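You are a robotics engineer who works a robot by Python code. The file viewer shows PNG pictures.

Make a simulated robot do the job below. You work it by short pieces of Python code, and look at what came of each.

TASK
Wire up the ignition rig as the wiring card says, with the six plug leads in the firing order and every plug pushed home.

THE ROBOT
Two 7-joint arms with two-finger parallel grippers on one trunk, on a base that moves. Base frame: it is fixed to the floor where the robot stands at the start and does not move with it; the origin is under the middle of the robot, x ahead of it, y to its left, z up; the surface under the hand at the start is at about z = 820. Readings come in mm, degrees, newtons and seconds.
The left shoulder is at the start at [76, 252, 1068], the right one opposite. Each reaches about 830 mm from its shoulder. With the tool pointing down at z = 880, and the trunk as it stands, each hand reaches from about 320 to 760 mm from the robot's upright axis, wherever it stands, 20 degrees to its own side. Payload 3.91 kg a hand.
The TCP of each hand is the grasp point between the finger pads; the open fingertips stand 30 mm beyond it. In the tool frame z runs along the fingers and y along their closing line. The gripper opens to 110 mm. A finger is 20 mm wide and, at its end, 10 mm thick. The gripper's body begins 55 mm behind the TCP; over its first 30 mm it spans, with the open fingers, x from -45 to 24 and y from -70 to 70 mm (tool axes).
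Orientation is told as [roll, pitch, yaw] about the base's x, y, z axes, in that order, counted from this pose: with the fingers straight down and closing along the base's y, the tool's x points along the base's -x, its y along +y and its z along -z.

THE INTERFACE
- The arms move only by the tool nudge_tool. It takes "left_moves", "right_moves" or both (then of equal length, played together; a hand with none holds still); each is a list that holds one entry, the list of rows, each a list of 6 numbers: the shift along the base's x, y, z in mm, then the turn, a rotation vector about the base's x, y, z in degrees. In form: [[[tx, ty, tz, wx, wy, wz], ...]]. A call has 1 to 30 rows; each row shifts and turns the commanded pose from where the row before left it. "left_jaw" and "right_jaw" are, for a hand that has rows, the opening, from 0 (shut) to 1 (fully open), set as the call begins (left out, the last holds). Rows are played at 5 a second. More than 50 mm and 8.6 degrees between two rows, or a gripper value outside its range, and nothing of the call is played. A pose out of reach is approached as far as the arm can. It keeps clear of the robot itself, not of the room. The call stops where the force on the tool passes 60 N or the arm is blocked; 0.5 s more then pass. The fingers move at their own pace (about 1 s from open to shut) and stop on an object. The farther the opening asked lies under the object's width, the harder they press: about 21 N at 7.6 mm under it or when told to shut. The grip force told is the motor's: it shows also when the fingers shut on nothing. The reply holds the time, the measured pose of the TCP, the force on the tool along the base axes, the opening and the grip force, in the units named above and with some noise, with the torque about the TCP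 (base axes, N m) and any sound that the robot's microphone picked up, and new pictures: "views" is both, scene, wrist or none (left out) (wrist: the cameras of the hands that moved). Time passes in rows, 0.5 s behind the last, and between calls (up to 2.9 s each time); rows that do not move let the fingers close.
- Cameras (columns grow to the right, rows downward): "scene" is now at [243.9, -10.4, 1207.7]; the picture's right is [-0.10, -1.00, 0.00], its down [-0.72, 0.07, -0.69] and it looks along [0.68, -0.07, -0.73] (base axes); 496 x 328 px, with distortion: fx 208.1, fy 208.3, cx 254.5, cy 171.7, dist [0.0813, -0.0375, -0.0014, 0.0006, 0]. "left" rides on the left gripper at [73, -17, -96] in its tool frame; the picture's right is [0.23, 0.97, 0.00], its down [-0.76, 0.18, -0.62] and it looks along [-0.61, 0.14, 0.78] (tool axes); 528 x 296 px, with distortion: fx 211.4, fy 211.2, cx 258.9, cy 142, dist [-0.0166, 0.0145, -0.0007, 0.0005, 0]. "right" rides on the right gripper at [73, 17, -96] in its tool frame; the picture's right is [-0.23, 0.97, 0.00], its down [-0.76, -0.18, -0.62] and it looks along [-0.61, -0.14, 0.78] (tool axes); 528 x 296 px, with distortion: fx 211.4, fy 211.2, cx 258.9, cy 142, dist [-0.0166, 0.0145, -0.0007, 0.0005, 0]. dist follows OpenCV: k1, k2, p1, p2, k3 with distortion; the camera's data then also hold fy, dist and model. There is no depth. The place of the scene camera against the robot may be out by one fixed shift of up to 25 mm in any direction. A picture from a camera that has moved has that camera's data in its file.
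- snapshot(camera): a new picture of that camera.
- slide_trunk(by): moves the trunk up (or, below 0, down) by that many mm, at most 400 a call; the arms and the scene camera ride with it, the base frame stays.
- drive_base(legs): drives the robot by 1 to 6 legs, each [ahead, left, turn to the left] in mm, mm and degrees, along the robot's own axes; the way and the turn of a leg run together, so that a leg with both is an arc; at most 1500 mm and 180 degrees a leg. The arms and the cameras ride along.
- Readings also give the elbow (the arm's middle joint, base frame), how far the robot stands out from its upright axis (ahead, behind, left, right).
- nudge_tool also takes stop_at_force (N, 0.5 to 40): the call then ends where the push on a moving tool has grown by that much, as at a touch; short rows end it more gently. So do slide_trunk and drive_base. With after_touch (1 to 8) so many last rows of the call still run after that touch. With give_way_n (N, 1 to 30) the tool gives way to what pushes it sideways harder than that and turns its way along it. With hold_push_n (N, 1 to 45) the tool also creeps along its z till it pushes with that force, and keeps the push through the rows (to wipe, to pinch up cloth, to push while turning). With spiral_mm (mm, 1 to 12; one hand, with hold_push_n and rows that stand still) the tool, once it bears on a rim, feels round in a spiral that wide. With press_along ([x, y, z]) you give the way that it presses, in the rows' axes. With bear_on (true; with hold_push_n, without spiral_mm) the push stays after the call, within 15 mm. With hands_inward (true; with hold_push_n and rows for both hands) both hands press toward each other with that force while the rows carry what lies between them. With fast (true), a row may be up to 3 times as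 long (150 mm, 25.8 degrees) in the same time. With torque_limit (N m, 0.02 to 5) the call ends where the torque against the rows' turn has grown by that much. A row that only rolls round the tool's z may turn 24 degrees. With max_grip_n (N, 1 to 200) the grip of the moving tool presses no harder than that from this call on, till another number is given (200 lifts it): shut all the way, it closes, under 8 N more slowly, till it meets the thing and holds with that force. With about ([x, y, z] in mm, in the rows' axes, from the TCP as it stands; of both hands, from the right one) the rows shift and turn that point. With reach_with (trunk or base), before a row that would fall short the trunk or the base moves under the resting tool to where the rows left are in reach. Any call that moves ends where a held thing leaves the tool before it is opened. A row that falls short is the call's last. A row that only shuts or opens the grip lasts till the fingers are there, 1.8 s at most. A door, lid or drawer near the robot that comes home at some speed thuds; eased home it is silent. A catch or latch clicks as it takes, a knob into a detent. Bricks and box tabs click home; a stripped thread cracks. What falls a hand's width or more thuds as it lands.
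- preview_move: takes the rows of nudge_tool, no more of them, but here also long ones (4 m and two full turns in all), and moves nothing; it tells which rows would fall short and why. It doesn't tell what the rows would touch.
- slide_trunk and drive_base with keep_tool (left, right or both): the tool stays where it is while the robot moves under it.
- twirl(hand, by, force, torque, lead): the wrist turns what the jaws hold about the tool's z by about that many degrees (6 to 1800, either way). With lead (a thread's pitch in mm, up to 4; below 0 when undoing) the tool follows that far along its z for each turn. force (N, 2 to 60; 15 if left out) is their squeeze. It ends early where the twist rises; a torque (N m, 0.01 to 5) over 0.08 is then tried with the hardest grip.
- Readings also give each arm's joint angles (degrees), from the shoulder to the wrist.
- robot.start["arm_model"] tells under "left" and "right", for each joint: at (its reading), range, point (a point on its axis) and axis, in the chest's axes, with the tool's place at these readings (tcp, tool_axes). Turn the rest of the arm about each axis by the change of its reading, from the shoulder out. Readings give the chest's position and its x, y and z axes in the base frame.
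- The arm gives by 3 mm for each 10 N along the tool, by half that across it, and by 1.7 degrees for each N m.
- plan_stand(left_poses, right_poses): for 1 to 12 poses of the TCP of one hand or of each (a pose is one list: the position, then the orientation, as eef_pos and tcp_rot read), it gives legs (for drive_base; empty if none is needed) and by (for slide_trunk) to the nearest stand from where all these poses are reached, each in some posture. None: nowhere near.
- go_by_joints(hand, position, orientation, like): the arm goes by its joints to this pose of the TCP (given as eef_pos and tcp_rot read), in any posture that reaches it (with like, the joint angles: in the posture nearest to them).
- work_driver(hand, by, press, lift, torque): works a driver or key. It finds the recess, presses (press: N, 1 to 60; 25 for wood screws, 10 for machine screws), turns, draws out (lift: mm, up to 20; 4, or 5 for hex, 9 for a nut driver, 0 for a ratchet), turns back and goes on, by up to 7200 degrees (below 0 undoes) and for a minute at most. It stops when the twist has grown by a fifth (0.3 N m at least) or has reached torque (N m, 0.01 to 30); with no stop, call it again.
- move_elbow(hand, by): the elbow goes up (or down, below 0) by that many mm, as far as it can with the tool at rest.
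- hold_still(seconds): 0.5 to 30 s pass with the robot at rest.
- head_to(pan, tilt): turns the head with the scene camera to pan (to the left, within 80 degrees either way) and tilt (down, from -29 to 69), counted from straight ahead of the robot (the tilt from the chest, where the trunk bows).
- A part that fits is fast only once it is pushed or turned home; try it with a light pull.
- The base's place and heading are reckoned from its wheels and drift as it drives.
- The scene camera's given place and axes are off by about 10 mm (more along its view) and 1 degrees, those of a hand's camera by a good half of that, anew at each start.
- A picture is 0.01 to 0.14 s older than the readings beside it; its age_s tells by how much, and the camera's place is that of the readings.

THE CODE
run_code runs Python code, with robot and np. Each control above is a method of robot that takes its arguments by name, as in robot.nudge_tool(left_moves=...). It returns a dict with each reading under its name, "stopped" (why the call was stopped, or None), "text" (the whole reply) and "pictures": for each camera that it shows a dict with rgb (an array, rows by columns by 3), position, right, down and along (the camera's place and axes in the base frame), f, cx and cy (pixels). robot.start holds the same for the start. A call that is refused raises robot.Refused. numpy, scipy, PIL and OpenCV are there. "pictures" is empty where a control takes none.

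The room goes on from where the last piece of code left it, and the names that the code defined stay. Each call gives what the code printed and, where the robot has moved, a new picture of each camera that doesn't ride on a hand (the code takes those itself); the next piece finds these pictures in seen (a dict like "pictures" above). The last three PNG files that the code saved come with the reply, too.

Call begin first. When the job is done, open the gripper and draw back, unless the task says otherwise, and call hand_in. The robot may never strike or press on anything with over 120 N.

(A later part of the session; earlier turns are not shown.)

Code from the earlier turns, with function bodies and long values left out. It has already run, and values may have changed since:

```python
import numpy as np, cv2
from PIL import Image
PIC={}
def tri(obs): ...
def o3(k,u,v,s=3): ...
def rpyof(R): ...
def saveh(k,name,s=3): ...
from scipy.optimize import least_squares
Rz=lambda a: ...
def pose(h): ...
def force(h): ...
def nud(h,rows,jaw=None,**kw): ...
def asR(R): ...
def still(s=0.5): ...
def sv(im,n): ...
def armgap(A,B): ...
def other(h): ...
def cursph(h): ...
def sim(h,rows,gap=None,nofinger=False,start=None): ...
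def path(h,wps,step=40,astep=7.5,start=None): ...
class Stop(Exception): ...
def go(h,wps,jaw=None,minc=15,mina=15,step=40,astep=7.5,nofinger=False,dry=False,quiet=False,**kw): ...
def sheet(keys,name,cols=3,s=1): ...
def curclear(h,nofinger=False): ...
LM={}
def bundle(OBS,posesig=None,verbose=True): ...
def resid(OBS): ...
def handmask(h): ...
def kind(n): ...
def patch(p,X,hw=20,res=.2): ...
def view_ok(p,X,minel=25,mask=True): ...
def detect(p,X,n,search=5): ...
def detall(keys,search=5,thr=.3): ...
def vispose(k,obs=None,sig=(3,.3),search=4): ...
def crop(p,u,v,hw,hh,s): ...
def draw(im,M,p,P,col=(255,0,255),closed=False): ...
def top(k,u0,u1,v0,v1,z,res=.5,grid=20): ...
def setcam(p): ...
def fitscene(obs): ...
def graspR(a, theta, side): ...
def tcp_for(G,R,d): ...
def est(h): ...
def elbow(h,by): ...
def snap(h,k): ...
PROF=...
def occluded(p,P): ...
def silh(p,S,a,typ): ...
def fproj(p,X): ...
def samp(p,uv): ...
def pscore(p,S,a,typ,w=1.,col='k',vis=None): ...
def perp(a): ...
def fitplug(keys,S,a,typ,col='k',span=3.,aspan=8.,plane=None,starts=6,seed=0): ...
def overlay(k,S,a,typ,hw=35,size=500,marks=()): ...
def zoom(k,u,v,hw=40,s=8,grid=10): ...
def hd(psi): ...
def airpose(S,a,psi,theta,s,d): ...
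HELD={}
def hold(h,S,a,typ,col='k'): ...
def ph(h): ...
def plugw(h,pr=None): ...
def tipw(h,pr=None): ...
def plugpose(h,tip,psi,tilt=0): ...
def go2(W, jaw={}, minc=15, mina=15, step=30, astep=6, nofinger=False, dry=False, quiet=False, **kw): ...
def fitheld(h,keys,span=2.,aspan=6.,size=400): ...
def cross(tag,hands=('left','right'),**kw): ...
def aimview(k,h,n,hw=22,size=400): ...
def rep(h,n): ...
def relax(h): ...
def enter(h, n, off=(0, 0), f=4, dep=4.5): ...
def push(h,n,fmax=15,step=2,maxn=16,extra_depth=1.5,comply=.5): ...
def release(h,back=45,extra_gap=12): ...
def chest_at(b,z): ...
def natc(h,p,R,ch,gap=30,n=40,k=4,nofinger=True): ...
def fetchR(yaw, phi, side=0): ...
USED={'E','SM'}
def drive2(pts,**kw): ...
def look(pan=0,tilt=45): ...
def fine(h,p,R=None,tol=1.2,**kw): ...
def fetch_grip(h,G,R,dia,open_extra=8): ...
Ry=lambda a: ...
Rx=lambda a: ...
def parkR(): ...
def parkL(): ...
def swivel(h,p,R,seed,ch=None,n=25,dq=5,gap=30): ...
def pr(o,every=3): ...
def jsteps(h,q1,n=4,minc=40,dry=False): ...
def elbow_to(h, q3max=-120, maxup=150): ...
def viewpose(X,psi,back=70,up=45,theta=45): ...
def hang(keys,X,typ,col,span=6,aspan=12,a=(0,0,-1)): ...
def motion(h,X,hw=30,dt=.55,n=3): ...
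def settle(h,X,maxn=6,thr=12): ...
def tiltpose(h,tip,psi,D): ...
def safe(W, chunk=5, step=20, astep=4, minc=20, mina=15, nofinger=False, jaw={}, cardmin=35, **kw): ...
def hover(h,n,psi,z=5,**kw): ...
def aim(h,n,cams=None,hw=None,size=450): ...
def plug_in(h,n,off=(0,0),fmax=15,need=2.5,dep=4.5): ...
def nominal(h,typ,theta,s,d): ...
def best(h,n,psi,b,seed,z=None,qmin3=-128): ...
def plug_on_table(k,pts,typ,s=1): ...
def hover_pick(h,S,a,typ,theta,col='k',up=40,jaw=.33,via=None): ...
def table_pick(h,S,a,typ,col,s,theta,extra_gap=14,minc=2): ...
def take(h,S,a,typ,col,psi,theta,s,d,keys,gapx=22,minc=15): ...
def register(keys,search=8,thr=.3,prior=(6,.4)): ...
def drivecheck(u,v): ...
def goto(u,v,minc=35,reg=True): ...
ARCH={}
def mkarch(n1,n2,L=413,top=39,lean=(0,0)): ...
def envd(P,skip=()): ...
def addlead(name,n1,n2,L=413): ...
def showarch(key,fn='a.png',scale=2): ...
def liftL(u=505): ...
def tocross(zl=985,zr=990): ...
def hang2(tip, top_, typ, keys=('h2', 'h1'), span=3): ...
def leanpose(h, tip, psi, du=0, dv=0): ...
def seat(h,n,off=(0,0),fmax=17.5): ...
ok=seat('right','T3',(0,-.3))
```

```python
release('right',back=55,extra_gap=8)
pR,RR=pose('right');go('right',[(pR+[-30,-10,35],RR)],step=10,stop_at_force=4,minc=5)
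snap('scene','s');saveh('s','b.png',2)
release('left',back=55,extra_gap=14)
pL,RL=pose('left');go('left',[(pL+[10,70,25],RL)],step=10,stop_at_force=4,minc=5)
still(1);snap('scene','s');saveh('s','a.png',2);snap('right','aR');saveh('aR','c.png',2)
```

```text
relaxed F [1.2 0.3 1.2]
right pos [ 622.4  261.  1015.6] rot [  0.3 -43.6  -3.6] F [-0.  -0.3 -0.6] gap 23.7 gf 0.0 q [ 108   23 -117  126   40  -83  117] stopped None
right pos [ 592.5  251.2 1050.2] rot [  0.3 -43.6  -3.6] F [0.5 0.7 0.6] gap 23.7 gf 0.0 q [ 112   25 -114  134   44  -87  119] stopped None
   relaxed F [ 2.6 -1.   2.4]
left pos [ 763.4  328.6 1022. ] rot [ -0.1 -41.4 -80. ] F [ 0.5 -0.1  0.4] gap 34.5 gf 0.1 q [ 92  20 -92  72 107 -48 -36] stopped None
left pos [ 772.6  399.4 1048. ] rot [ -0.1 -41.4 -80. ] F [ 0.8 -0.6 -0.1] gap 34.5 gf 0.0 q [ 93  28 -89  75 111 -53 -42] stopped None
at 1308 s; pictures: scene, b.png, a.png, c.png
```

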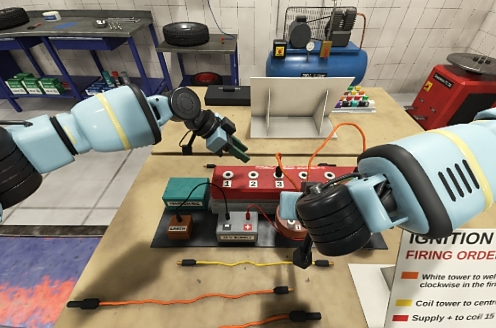

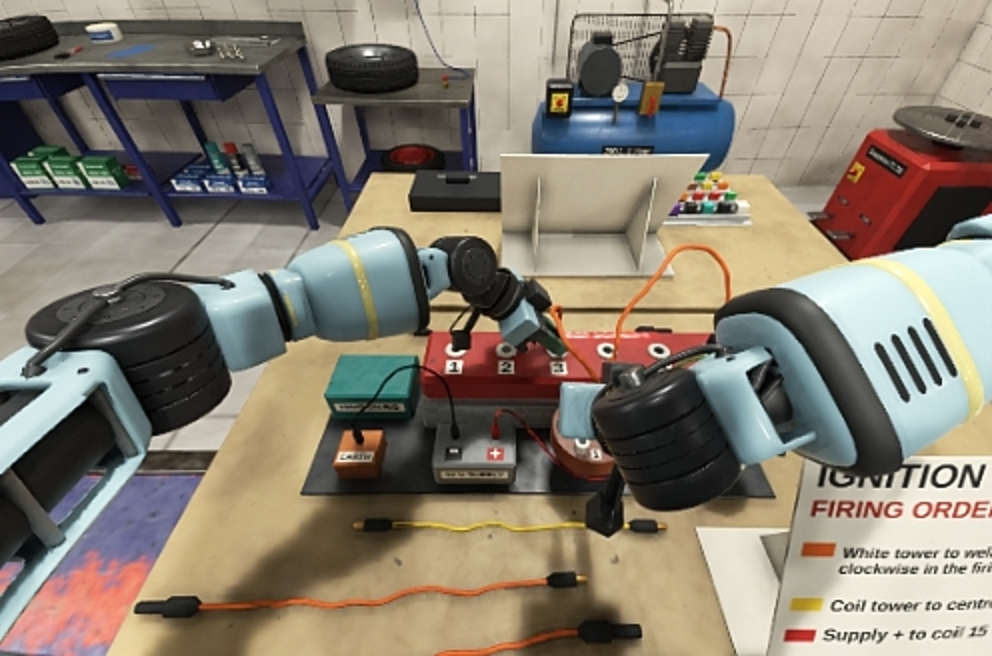

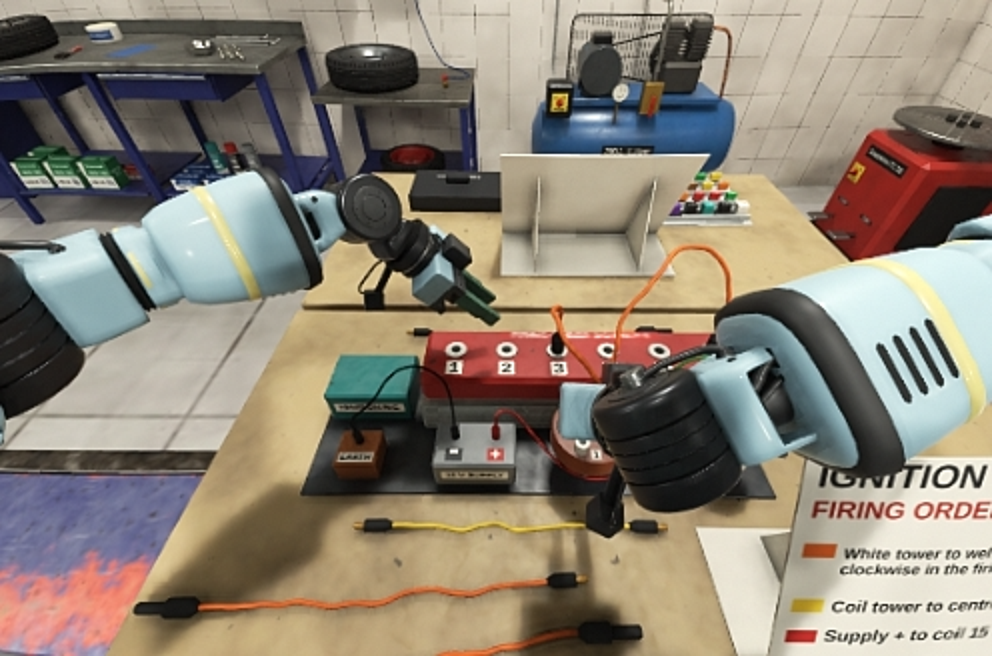

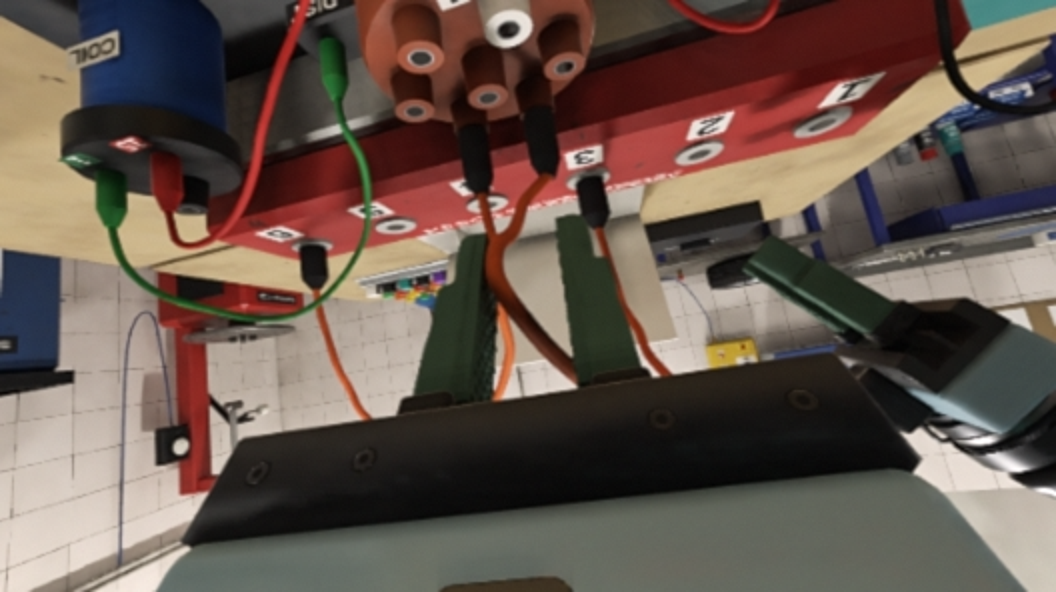

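```python
pR,RR=pose('right')
go('right',[(pR+[-45,-25,0],(0,-36,12))],step=10,astep=3,dry=True)
go('right',[(pR+[-45,-25,0],(0,-36,12))],step=10,astep=3,stop_at_force=4,minc=5)
still(1);snap('scene','s');saveh('s','a.png',2);snap('right','aR');saveh('aR','c.png',2);snap('left','aL');saveh('aL','b.png',2)
```

```text
sim right {'clear': (52.2, 'body', 'card'), 'arms': (158.0, 'body', 'body'), 'err': 4.1, 'mg': 1, 'q': array([ 116,   36, -116,  143,   47,  -75,  104])}
  sim right {'clear': (52.2, 'body', 'card'), 'arms': (158.0, 'body', 'body'), 'err': 4.1, 'mg': 1, 'q': array([ 116,   36, -116,  143,   47,  -75,  104])}
right pos [ 549.   227.5 1050. ] rot [ -0.1 -35.9  12.3] F [-0.3 -0.1 -0.7] gap 23.7 gf 0.1 q [ 116   36 -117  144   46  -75  104] stopped None
at 1311 s; pictures: scene, a.png, c.png, b.png
```

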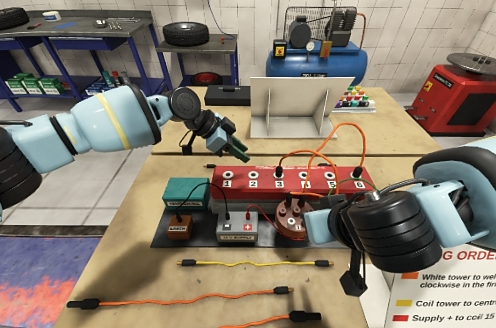

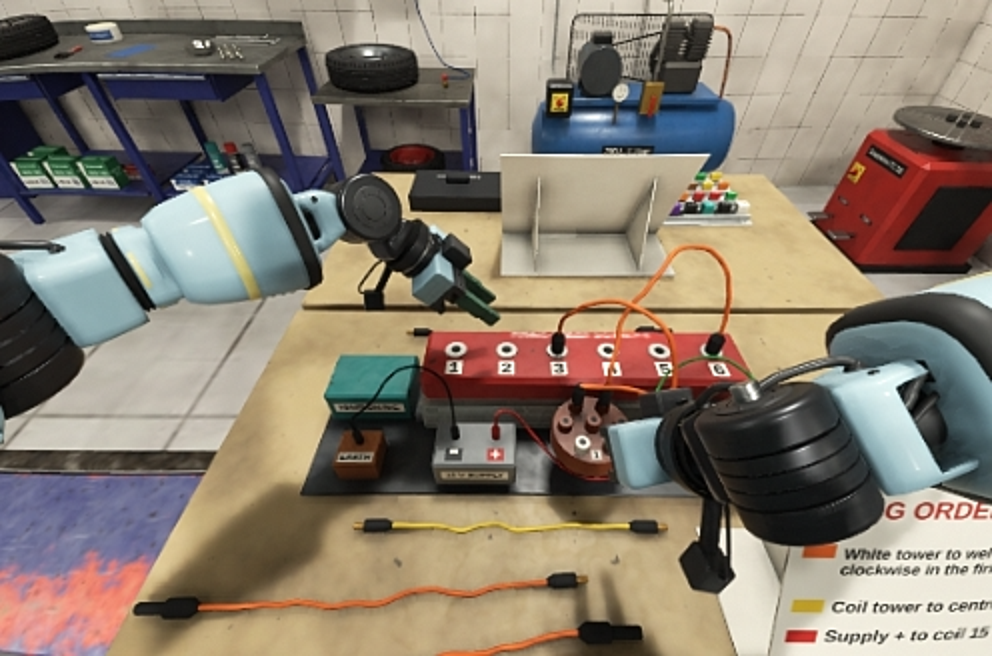

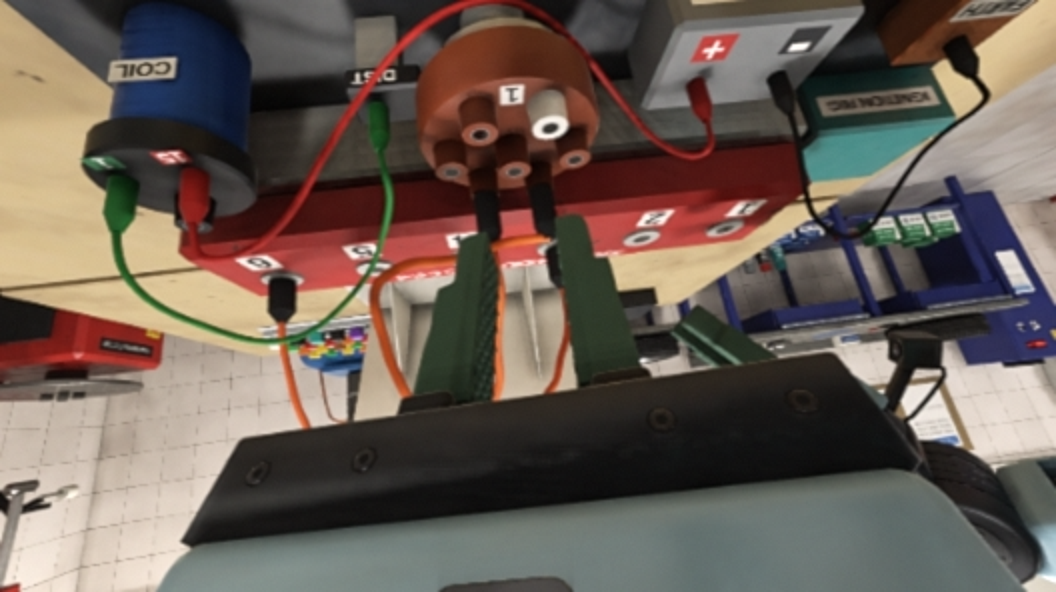

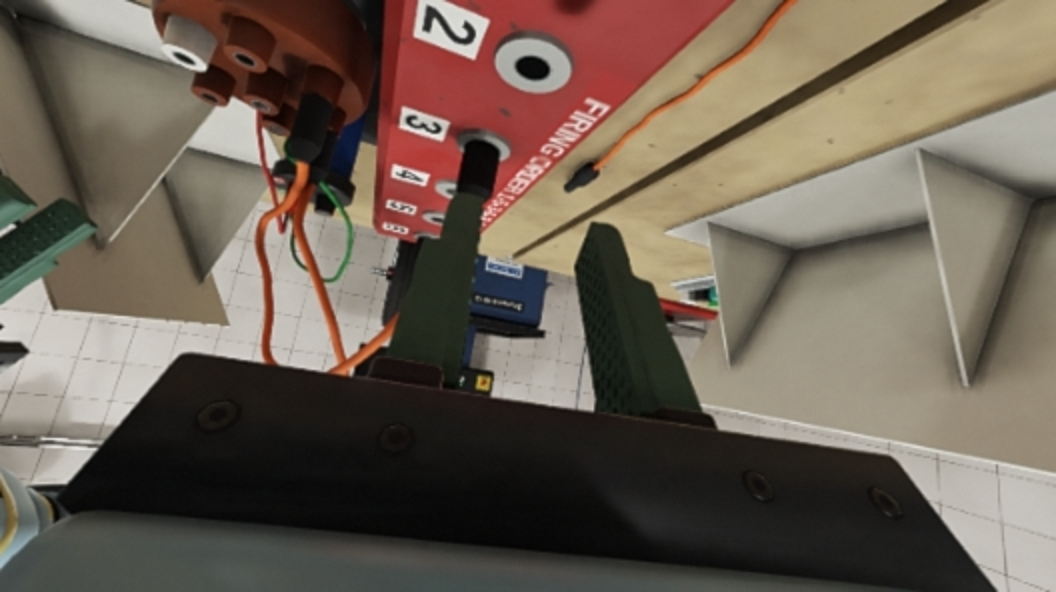

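```python
from scipy.interpolate import CubicSpline
from scipy.ndimage import distance_transform_edt,map_coordinates
def cmask(rgb,col='o'):
    hsv=cv2.cvtColor(rgb,cv2.COLOR_RGB2HSV).astype(int);H,S_,V=hsv[...,0],hsv[...,1],hsv[...,2]
    if col=='o':return (H>=6)&(H<=15)&(S_>150)&(V>95)
    if col=='y':return (H>=21)&(H<=32)&(S_>150)&(V>110)
    if col=='g':return (H>=45)&(H<=75)&(S_>130)&(V>70)
def fitcable(keys,P0,L=413,col='o',n=60,w0=.03,cap=6):
    P0=np.array(P0,float);m=len(P0);DT={}
    for k in keys:
        M=cmask(PIC[k]['rgb'],col);DT[k]=distance_transform_edt(~M)-distance_transform_edt(M)*.6+1.2
    def curve(x):
        P=P0.copy();P[1:-1]+=x.reshape(-1,3);s=np.r_[0,np.cumsum(np.linalg.norm(np.diff(P,axis=0),axis=1))]
        return CubicSpline(s,P,bc_type='natural')(np.linspace(0,s[-1],n))
    x=np.zeros(3*(m-2))
    for fs in(cap*2,cap/2,1.5):
        C=curve(x);vis={}
        for k in keys:
            p=setcam(PIC[k]);uv=fproj(p,C);h,w=p['rgb'].shape[:2]
            vis[k]=(uv[:,0]>3)&(uv[:,0]<w-4)&(uv[:,1]>3)&(uv[:,1]<h-4)&((C-p['position'])@p['along']>30)&~occluded(p,C)
        def res(x):
            C=curve(x);o=[]
            for k in keys:
                uv=fproj(PIC[k],C[vis[k]]);o.append(np.maximum(map_coordinates(DT[k],[uv[:,1],uv[:,0]],order=1,mode='nearest'),0))
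            return np.r_[np.concatenate(o),x*w0,(np.linalg.norm(np.diff(C,axis=0),axis=1).sum()-L)*.15,np.diff(C,2,axis=0).ravel()*.35]
        x=least_squares(res,x,loss='cauchy',f_scale=fs,diff_step=None,x_scale=5.,max_nfev=60).x
    C=curve(x);print('len',np.linalg.norm(np.diff(C,axis=0),axis=1).sum());return C
def showall(keys,fn='a.png'):
    ims=[]
    for k in keys:
        showarch(k,'_t.png');ims.append(np.array(Image.open('_t.png'))[:592,:992])
    if len(ims)%2:ims.append(ims[0]*0)
    Image.fromarray(np.vstack([np.hstack(ims[i:i+2]) for i in range(0,len(ims),2)])).save(fn)
for k in('s','aR','aL'):PIC['c'+k]=PIC[k]
print(tri([o3('s',672,385,2),o3('aR',378,285,2),o3('aL',262,225,2)]))
P0=[LM['T3']+[0,0,39],(665,240,995),(655,205,1000),(648,178,1020),(655,178,1070),(680,205,1110),(725,250,1090),(760,275,1035),LM['W3']+[0,0,39]]
ARCH['a3']=fitcable(['s','aR','aL'],P0);print(np.round(ARCH['a3'][::4]))
showall(['s','aR','aL'])
```

```text
(array([ 646.4,  153.6, 1004.3]), [8.2, 1.6, 9.1])
len 430.65695701588396
[[ 678.  258.  979.]
 [ 674.  230.  978.]
 [ 664.  205.  987.]
 [ 649.  178.  995.]
 [ 642.  157. 1008.]
 [ 653.  153. 1035.]
 [ 663.  163. 1064.]
 [ 670.  180. 1091.]
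 [ 678.  201. 1108.]
 [ 690.  220. 1111.]
 [ 707.  236. 1100.]
 [ 727.  249. 1079.]
 [ 747.  260. 1056.]
 [ 763.  271. 1035.]
 [ 771.  277. 1009.]]
at 1311 s; pictures: _t.png, a.png
```

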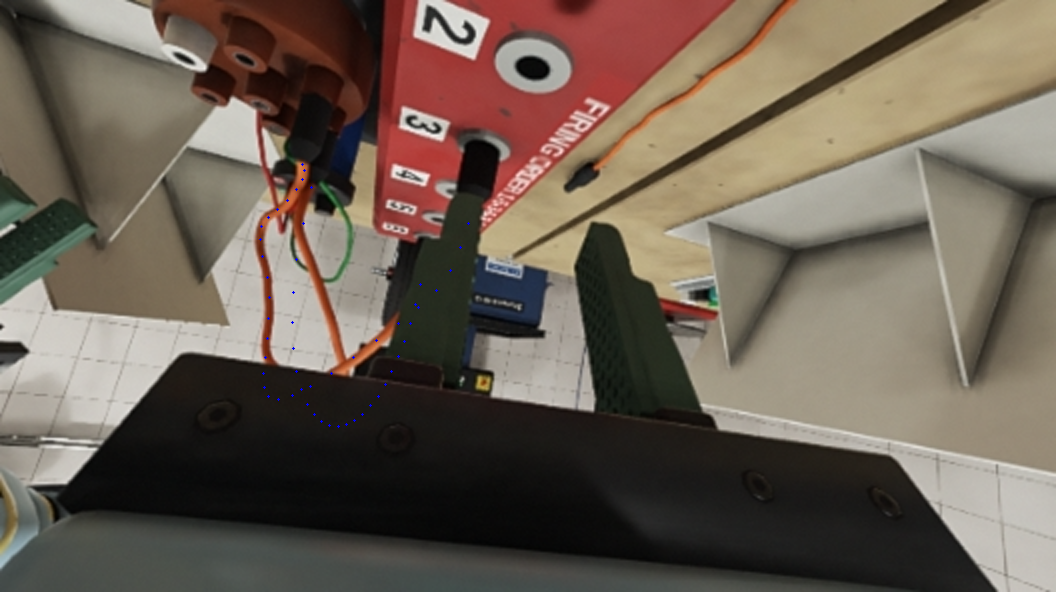

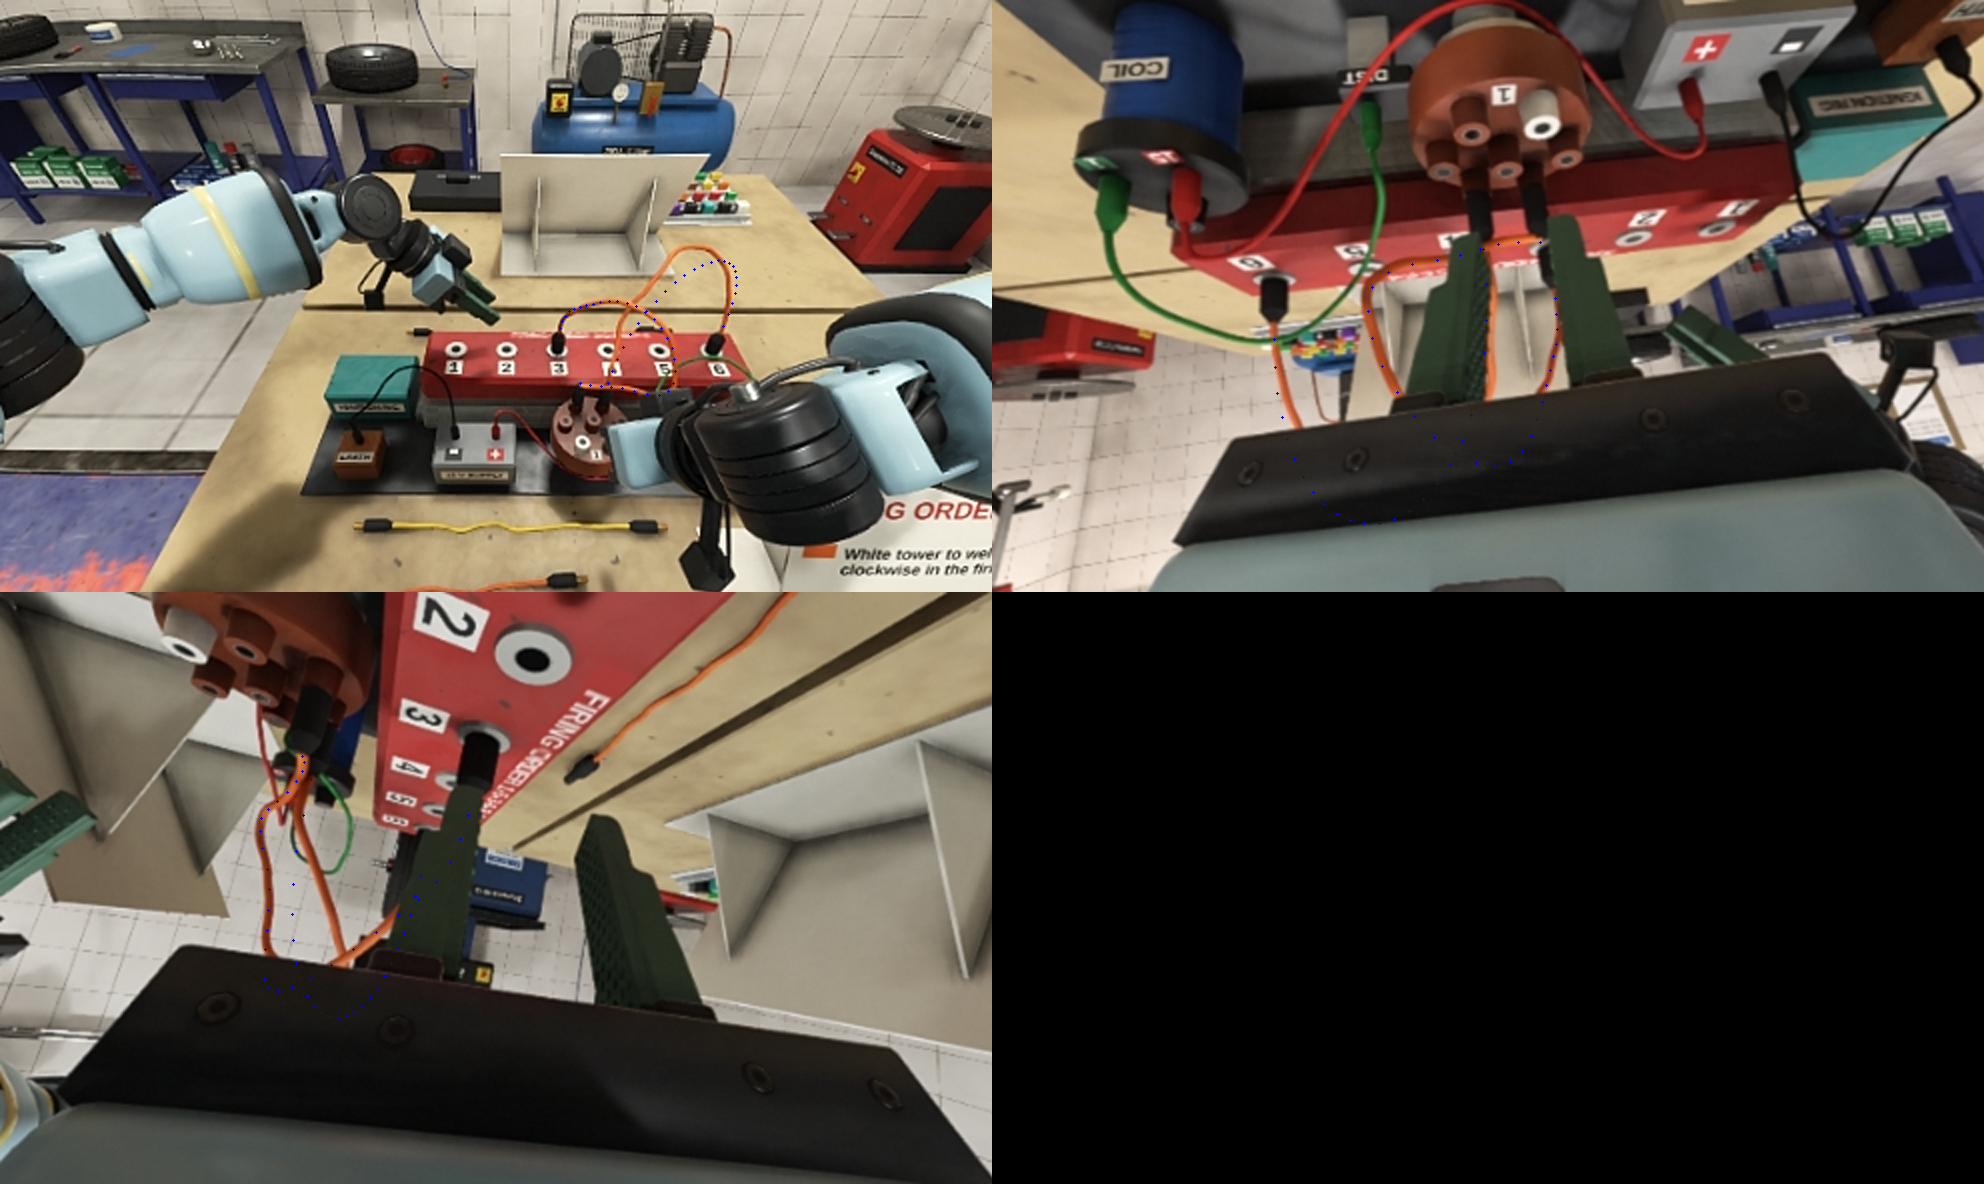

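```python
a3=ARCH['a3'];addlead('a3','T3','W3');ARCH['a3']=a3
pR,RR=pose('right')
safe([{'left':((740,560,1200),(0,-45,-50)),'right':((570,215,1200),(0,-40,25))}],step=25,astep=5,chunk=8,minc=15)
safe([{'left':parkL(),'right':((620,100,1300),(0,-48,25))}],step=25,astep=5,chunk=8)
still();snap('scene','c1')
goto(110,370);PIC['c2']=PIC['s']
ARCH['a3']=fitcable(['c1','c2','caR','caL'],ARCH['a3'][np.linspace(0,59,11).astype(int)])
ARCH['a6']=fitcable(['c1','c2','caR','caL'],ARCH['a6'][np.linspace(0,49,9).astype(int)]);print(np.round(ARCH['a6'][::6]))
showall(['c1','c2']);saveh('s','b.png',2)
```

```text
sim {'left': {'clear': (77.8, 'cam', 'blackarch'), 'err': 0.0, 'mg': 51, 'q': [102, 44, -90, 93, 106, -50, -21]}, 'right': {'clear': (51.9, 'body', 'card'), 'err': 6.1, 'mg': 1, 'q': [127, 43, -111, 143, 61, -68, 89]}} arms (213.8, 'body', 'body') span 304
Traceback (most recent call last):
  File "code165", line 3, in <module>
    safe([{'left':((740,560,1200),(0,-45,-50)),'right':((570,215,1200),(0,-40,25))}],step=25,astep=5,chunk=8,minc=15)
    ~~~~^^^^^^^^^^^^^^^^^^^^^^^^^^^^^^^^^^^^^^^^^^^^^^^^^^^^^^^^^^^^^^^^^^^^^^^^^^^^^^^^^^^^^^^^^^^^^^^^^^^^^^^^^^^^^
  File "code89", line 16, in safe
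    if len(w)==2:go2([w],jaw=jaw,step=step,astep=astep,minc=minc,mina=mina,nofinger=nofinger,quiet=True,**kw)
                 ~~~^^^^^^^^^^^^^^^^^^^^^^^^^^^^^^^^^^^^^^^^^^^^^^^^^^^^^^^^^^^^^^^^^^^^^^^^^^^^^^^^^^^^^^^^^
  File "code41", line 32, in go2
    if bad:raise Stop('clearance')
           ^^^^^^^^^^^^^^^^^^^^^^^
Stop: clearance
at 1311 s; pictures: none, as the robot has not moved
```

```python
safe([{'left':((740,560,1200),(0,-45,-50)),'right':((565,250,1170),(0,-32,35))}],step=25,astep=5,chunk=8,minc=15)
safe([{'left':parkL(),'right':((640,120,1300),(0,-45,35))}],step=25,astep=5,chunk=8)
still();snap('scene','c1')
goto(110,370);PIC['c2']=PIC['s']
ARCH['a3']=fitcable(['c1','c2','caR','caL'],ARCH['a3'][np.linspace(0,59,11).astype(int)])
ARCH['a6']=fitcable(['c1','c2','caR','caL'],ARCH['a6'][np.linspace(0,49,9).astype(int)]);print(np.round(ARCH['a6'][::6]))
showall(['c1','c2']);saveh('s','b.png',2)
```

```text
left pos [ 741.6  560.6 1199. ] rot [ -0.2 -45.4 -49.9] F [ 0.  -0.9 -0.2] gap 34.5 gf 0.1 q [111  57 -90 102 101 -52  -5] stopped None
      (198.1, 'cam', 'blackarch')
right pos [ 564.6  247.3 1169.6] rot [ -0.2 -31.9  35.1] F [-1.   0.3  0.3] gap 23.7 gf 0.0 q [ 132   43 -107  135   83  -60   61] stopped None
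      (142.3, 'body', 'card')
left pos [ 699.6  719.7 1251.8] rot [ -0.4 -49.7 -29.3] F [ 0.7 -0.1  0. ] gap 34.5 gf 0.0 q [114  78 -85 108  97 -58   2] stopped None
      (283.3, 'body', 'blackarch')
right pos [ 639.5  121.5 1302.3] rot [  0.1 -45.1  35. ] F [-0.1 -0.5  0.7] gap 23.7 gf 0.2 q [ 137   63 -100  119   99  -61   24] stopped None
      (210.8, 'cam', 'card')
  drive clear (145.9, 'finger', 'a6', 'right')
base [112.2 370.8  -1. ] None
register [0.19, 0.56, -1.9] n {'s': 5} pic corr [[0.0, -0.1, -0.2]] base [112.5 368.9  -0.8]
len 430.8776306439
len 445.32567283156226
[[ 678.  220.  979.]
 [ 671.  223. 1023.]
 [ 675.  225. 1070.]
 [ 692.  212. 1106.]
 [ 719.  181. 1128.]
 [ 745.  151. 1149.]
 [ 748.  109. 1136.]
 [ 758.   80. 1103.]
 [ 771.   58. 1065.]
 [ 777.   43. 1024.]]
at 1319 s; pictures: scene, _t.png, a.png, b.png
```

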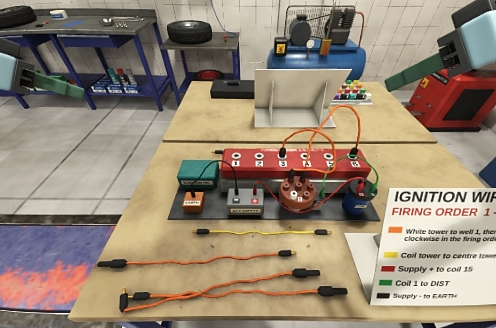

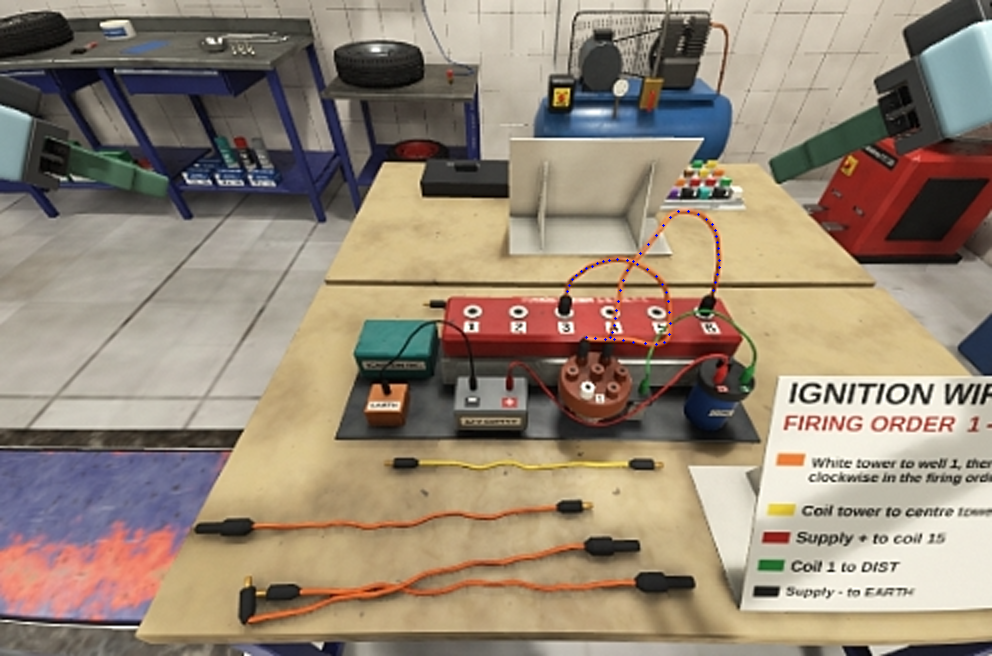

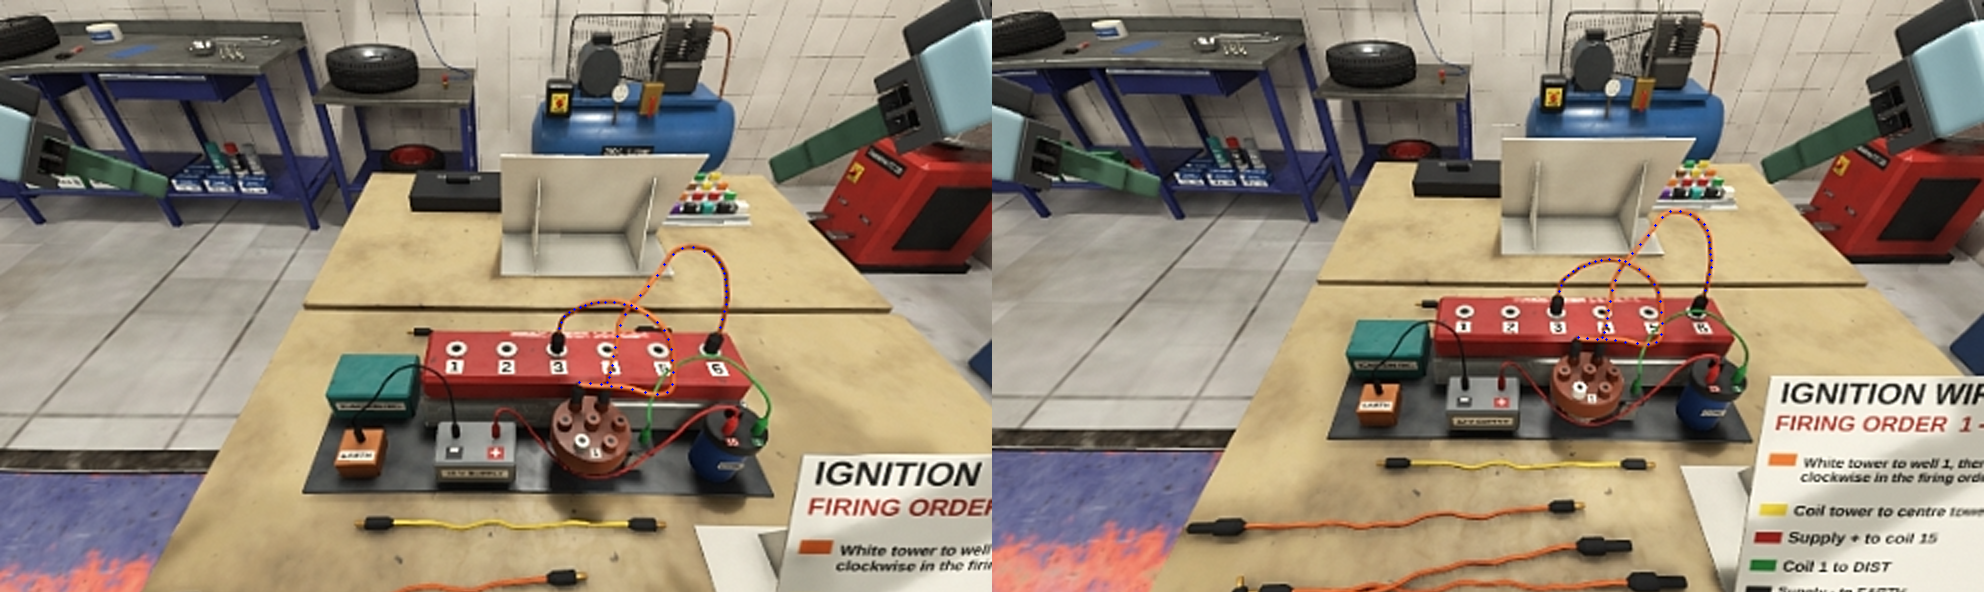

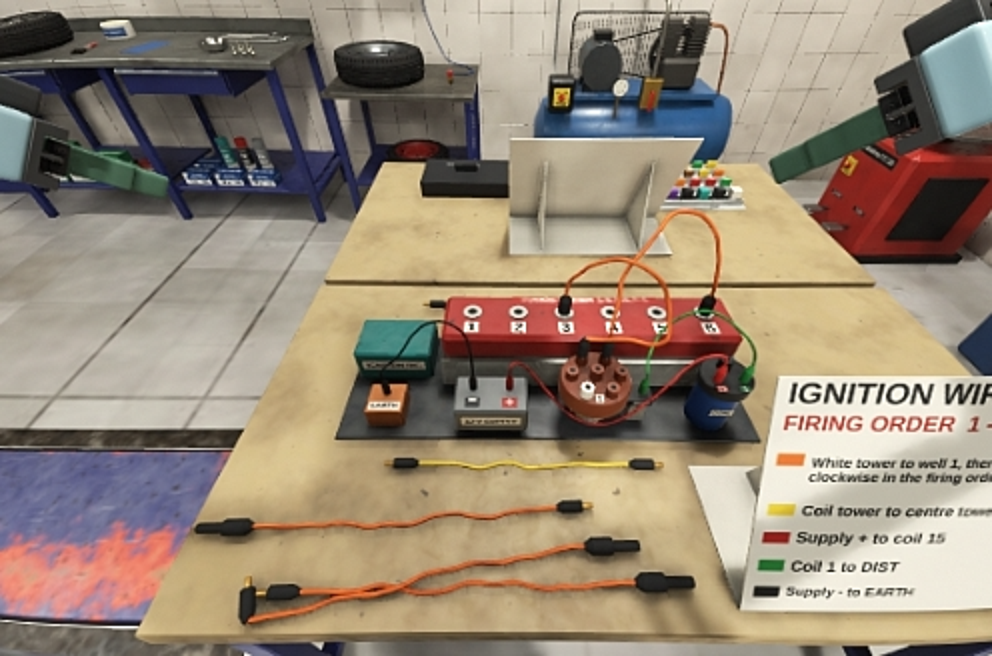

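```python
S0,a0=plug_on_table('s',[(385,463),(419,463)],'tow',2)
S0,a0=fitplug(['s'],S0,a0,'tow','k',span=4,aspan=6,plane=np.array([0,0,1.]));print(S0,np.round(a0,3).tolist())
G=S0-19*a0
for ang in (0,-12,-20):
  for th in (46,52):
    a1=Rz(ang)@np.array([0,1.,0]);R=graspR(a1,th,[0,0,1]);t=np.radians(th);p=tcp_for(G,R,(8-10*np.cos(t))/np.sin(t));print(ang,th,p,rpyof(R))
    go('left',[((530,600,1100),(0,0,-70)),(p+[0,0,90],R),(p,R)],dry=True,nofinger=True,step=35,astep=7)
sv(overlay('s',S0,a0,'tow',size=400,hw=50),'a.png')
```

```text
[548.7 552.8 828. ] [-0.027, 1.0, 0.0]
0 46 [549.2 514.  848.5] [  0.  44. -90.]
  sim left {'clear': (-7.9, 'body', 'supply'), 'arms': (238.4, 'wrist', 'finger'), 'err': 0.0, 'mg': 11, 'q': array([  87,    3, -122,   71,   76,  -97,  -14])}
0 52 [549.2 516.8 849.8] [  0.  38. -90.]
  sim left {'clear': (-2.6, 'body', 'supply'), 'arms': (243.3, 'wrist', 'finger'), 'err': 0.0, 'mg': 14, 'q': array([  88,    8, -120,   76,   75,  -93,  -14])}
-12 46 [545.1 514.4 848.5] [   0.   44. -102.]
  sim left {'clear': (6.2, 'body', 'supply'), 'arms': (240.7, 'wrist', 'finger'), 'err': 0.0, 'mg': 13, 'q': array([  88,    5, -124,   79,   69,  -95,  -17])}
-12 52 [545.7 517.1 849.8] [   0.   38. -102.]
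  sim left {'clear': (5.1, 'body', 'supply'), 'arms': (246.9, 'wrist', 'finger'), 'err': 0.0, 'mg': 16, 'q': array([  89,    9, -122,   83,   69,  -92,  -18])}
-20 46 [542.5 515.2 848.5] [   0.   44. -110.]
  sim left {'clear': (19.2, 'body', 'supply'), 'arms': (246.3, 'wrist', 'finger'), 'err': 0.0, 'mg': 14, 'q': array([  89,    7, -126,   85,   64,  -94,  -20])}
-20 52 [543.4 517.8 849.8] [   0.   38. -110.]
  sim left {'clear': (17.4, 'body', 'supply'), 'arms': (252.7, 'wrist', 'finger'), 'err': 0.0, 'mg': 18, 'q': array([  89,   11, -123,   88,   64,  -90,  -21])}
at 1319 s; pictures: a.png
```

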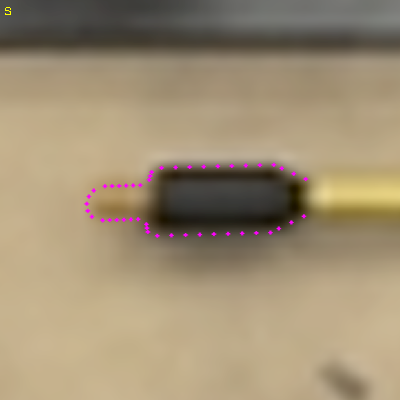

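```python
a1=Rz(-18)@np.array([0,1.,0]);G=S0-16*a0;R=graspR(a1,48,[0,0,1]);p=tcp_for(G+4*a1+[0,0,40],R,0)
safe([{'left':((520,600,1100),(0,0,-80))},{'left':(p+[-15,0,70],R)},{'left':(p,R)}],jaw={'left':.36},nofinger=True,step=30,astep=6,chunk=8,minc=12)
still();snap('left','k1')
S,a=fitplug(['k1'],S0,a0,'tow','k',span=4,aspan=6,plane=np.array([0,0,1.]));print(S,np.round(a,3).tolist())
sv(overlay('k1',S,a,'tow',size=600,hw=50),'a.png');saveh('k1','b.png',2)
```

```text
left pos [544.1 520.7 891.1] rot [  -0.2   42.2 -108. ] F [-1.   0.7 -0.3] gap 39.5 gf 0.1 q [  93   10 -122   90   67  -97  -20] stopped None
      (35.3, 'body', 'supply')
[550.2 551.9 828. ] [-0.01, 1.0, 0.0]
at 1327 s; pictures: scene, a.png, b.png
```

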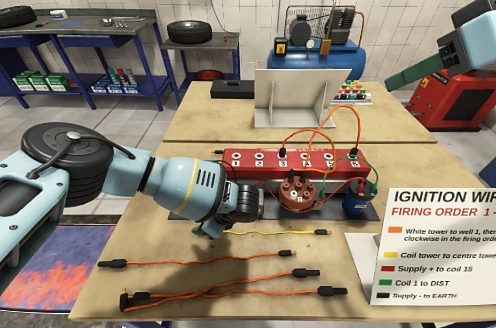

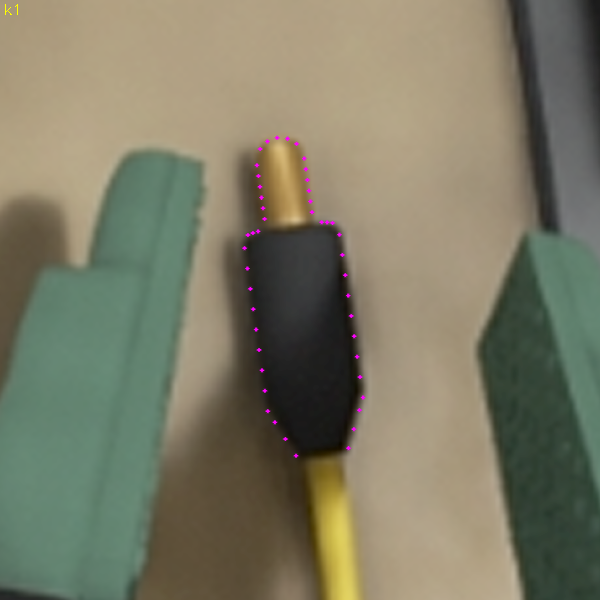

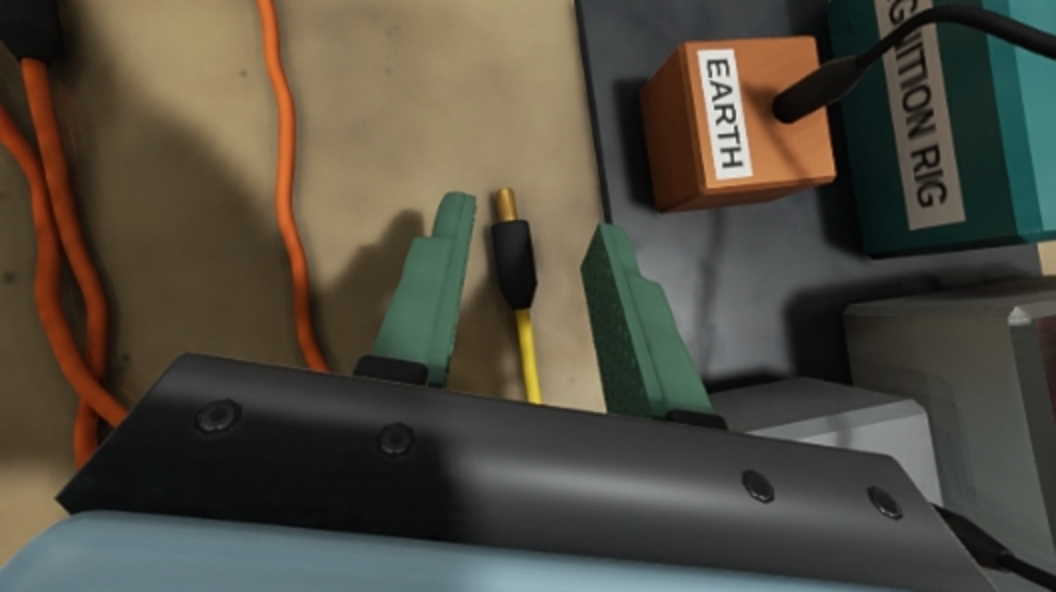

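```python
G=S-16*a;S1=G+16*a1
table_pick('left',S1,a1,'tow','k',16,48,extra_gap=20,minc=5)
still();snap('left','k2');sv(fitheld('left',['k2']),'a.png')
```

```text
>> stopped in row 6 (left hand): the force on the tool changed by as much as was asked; the commanded pose now lies on the row's line, as far along as the tool got
   at [-0.4  0.5 -0.3]
left pos [545.3 517.4 849.4] rot [  -0.1   42.1 -107.9] F [0.3 1.1 1. ] gap 15.5 gf 21.2 q [  88    8 -123   84   64  -94  -20] stopped None
  held left tow S [11.3  0.  39.3] theta 47.9
  held left tow S [14.   0.  37.2] theta 54.9
at 1334 s; pictures: scene, a.png
```

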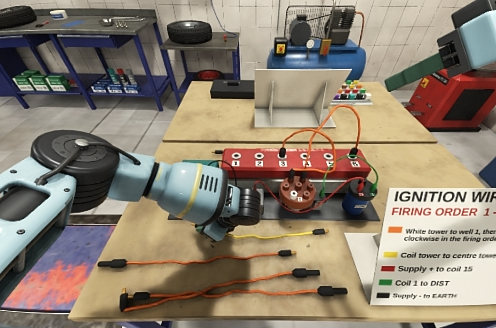

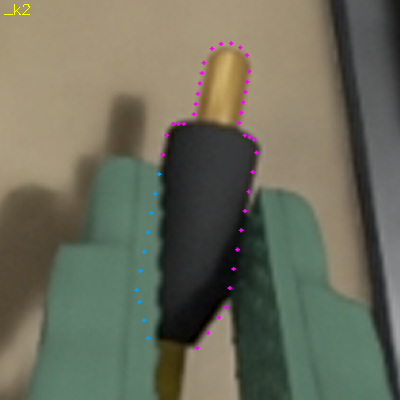

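```python
HELD['left']['S']=np.array([12,0,38.5]);HELD['left']['a']=np.array([np.sin(np.radians(50)),0,np.cos(np.radians(50))])
safe([{'left':((525,505,950),(0,25,-100))},{'left':((505,480,1060),(0,-5,-90))},{'left':((495,490,1160),(0,-25,-85))}],step=20,astep=4,chunk=8,nofinger=True,minc=10)
go('left',[((490,535,1270),(0,-32,-85))],step=8,astep=3)
snap('scene','s');saveh('s','a.png',2)
X=np.array([500,390,975.]);p,R=viewpose(X,65,theta=42)
safe([{'right':((500,180,1200),(0,-45,50))},{'right':(p+[-10,-30,40],R)},{'right':(p,R)}],jaw={'right':.36},step=30,astep=6,chunk=8)
settle('right',X)
snap('scene','h2');snap('right','h1')
saveh('h2','b.png',2);saveh('h1','c.png',2)
```

```text
left pos [ 495.   490.1 1159. ] rot [ -0.1 -25.3 -85.1] F [-0.1 -0.3 -0.1] gap 15.5 gf 20.8 q [103  49 -80 119 104 -75 -14] stopped None
      (210.8, 'body', 'blackarch')
left pos [ 491.5  536.3 1267.8] rot [ -0.2 -31.8 -84.9] F [-0.2 -0.3 -0.3] gap 15.5 gf 21.9 q [111  55 -71 113 119 -83 -20] stopped None
right pos [ 463.6  313.7 1035.4] rot [  0.3 -41.9  65. ] F [ 0.8  0.2 -0.4] gap 39.9 gf 0.0 q [ 104   44 -110  132   55  -39   38] stopped None
      (111.9, 'fore', 'card')
  motion [7.1, 2.2] 3
at 1364 s; pictures: scene, a.png, b.png, c.png
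```

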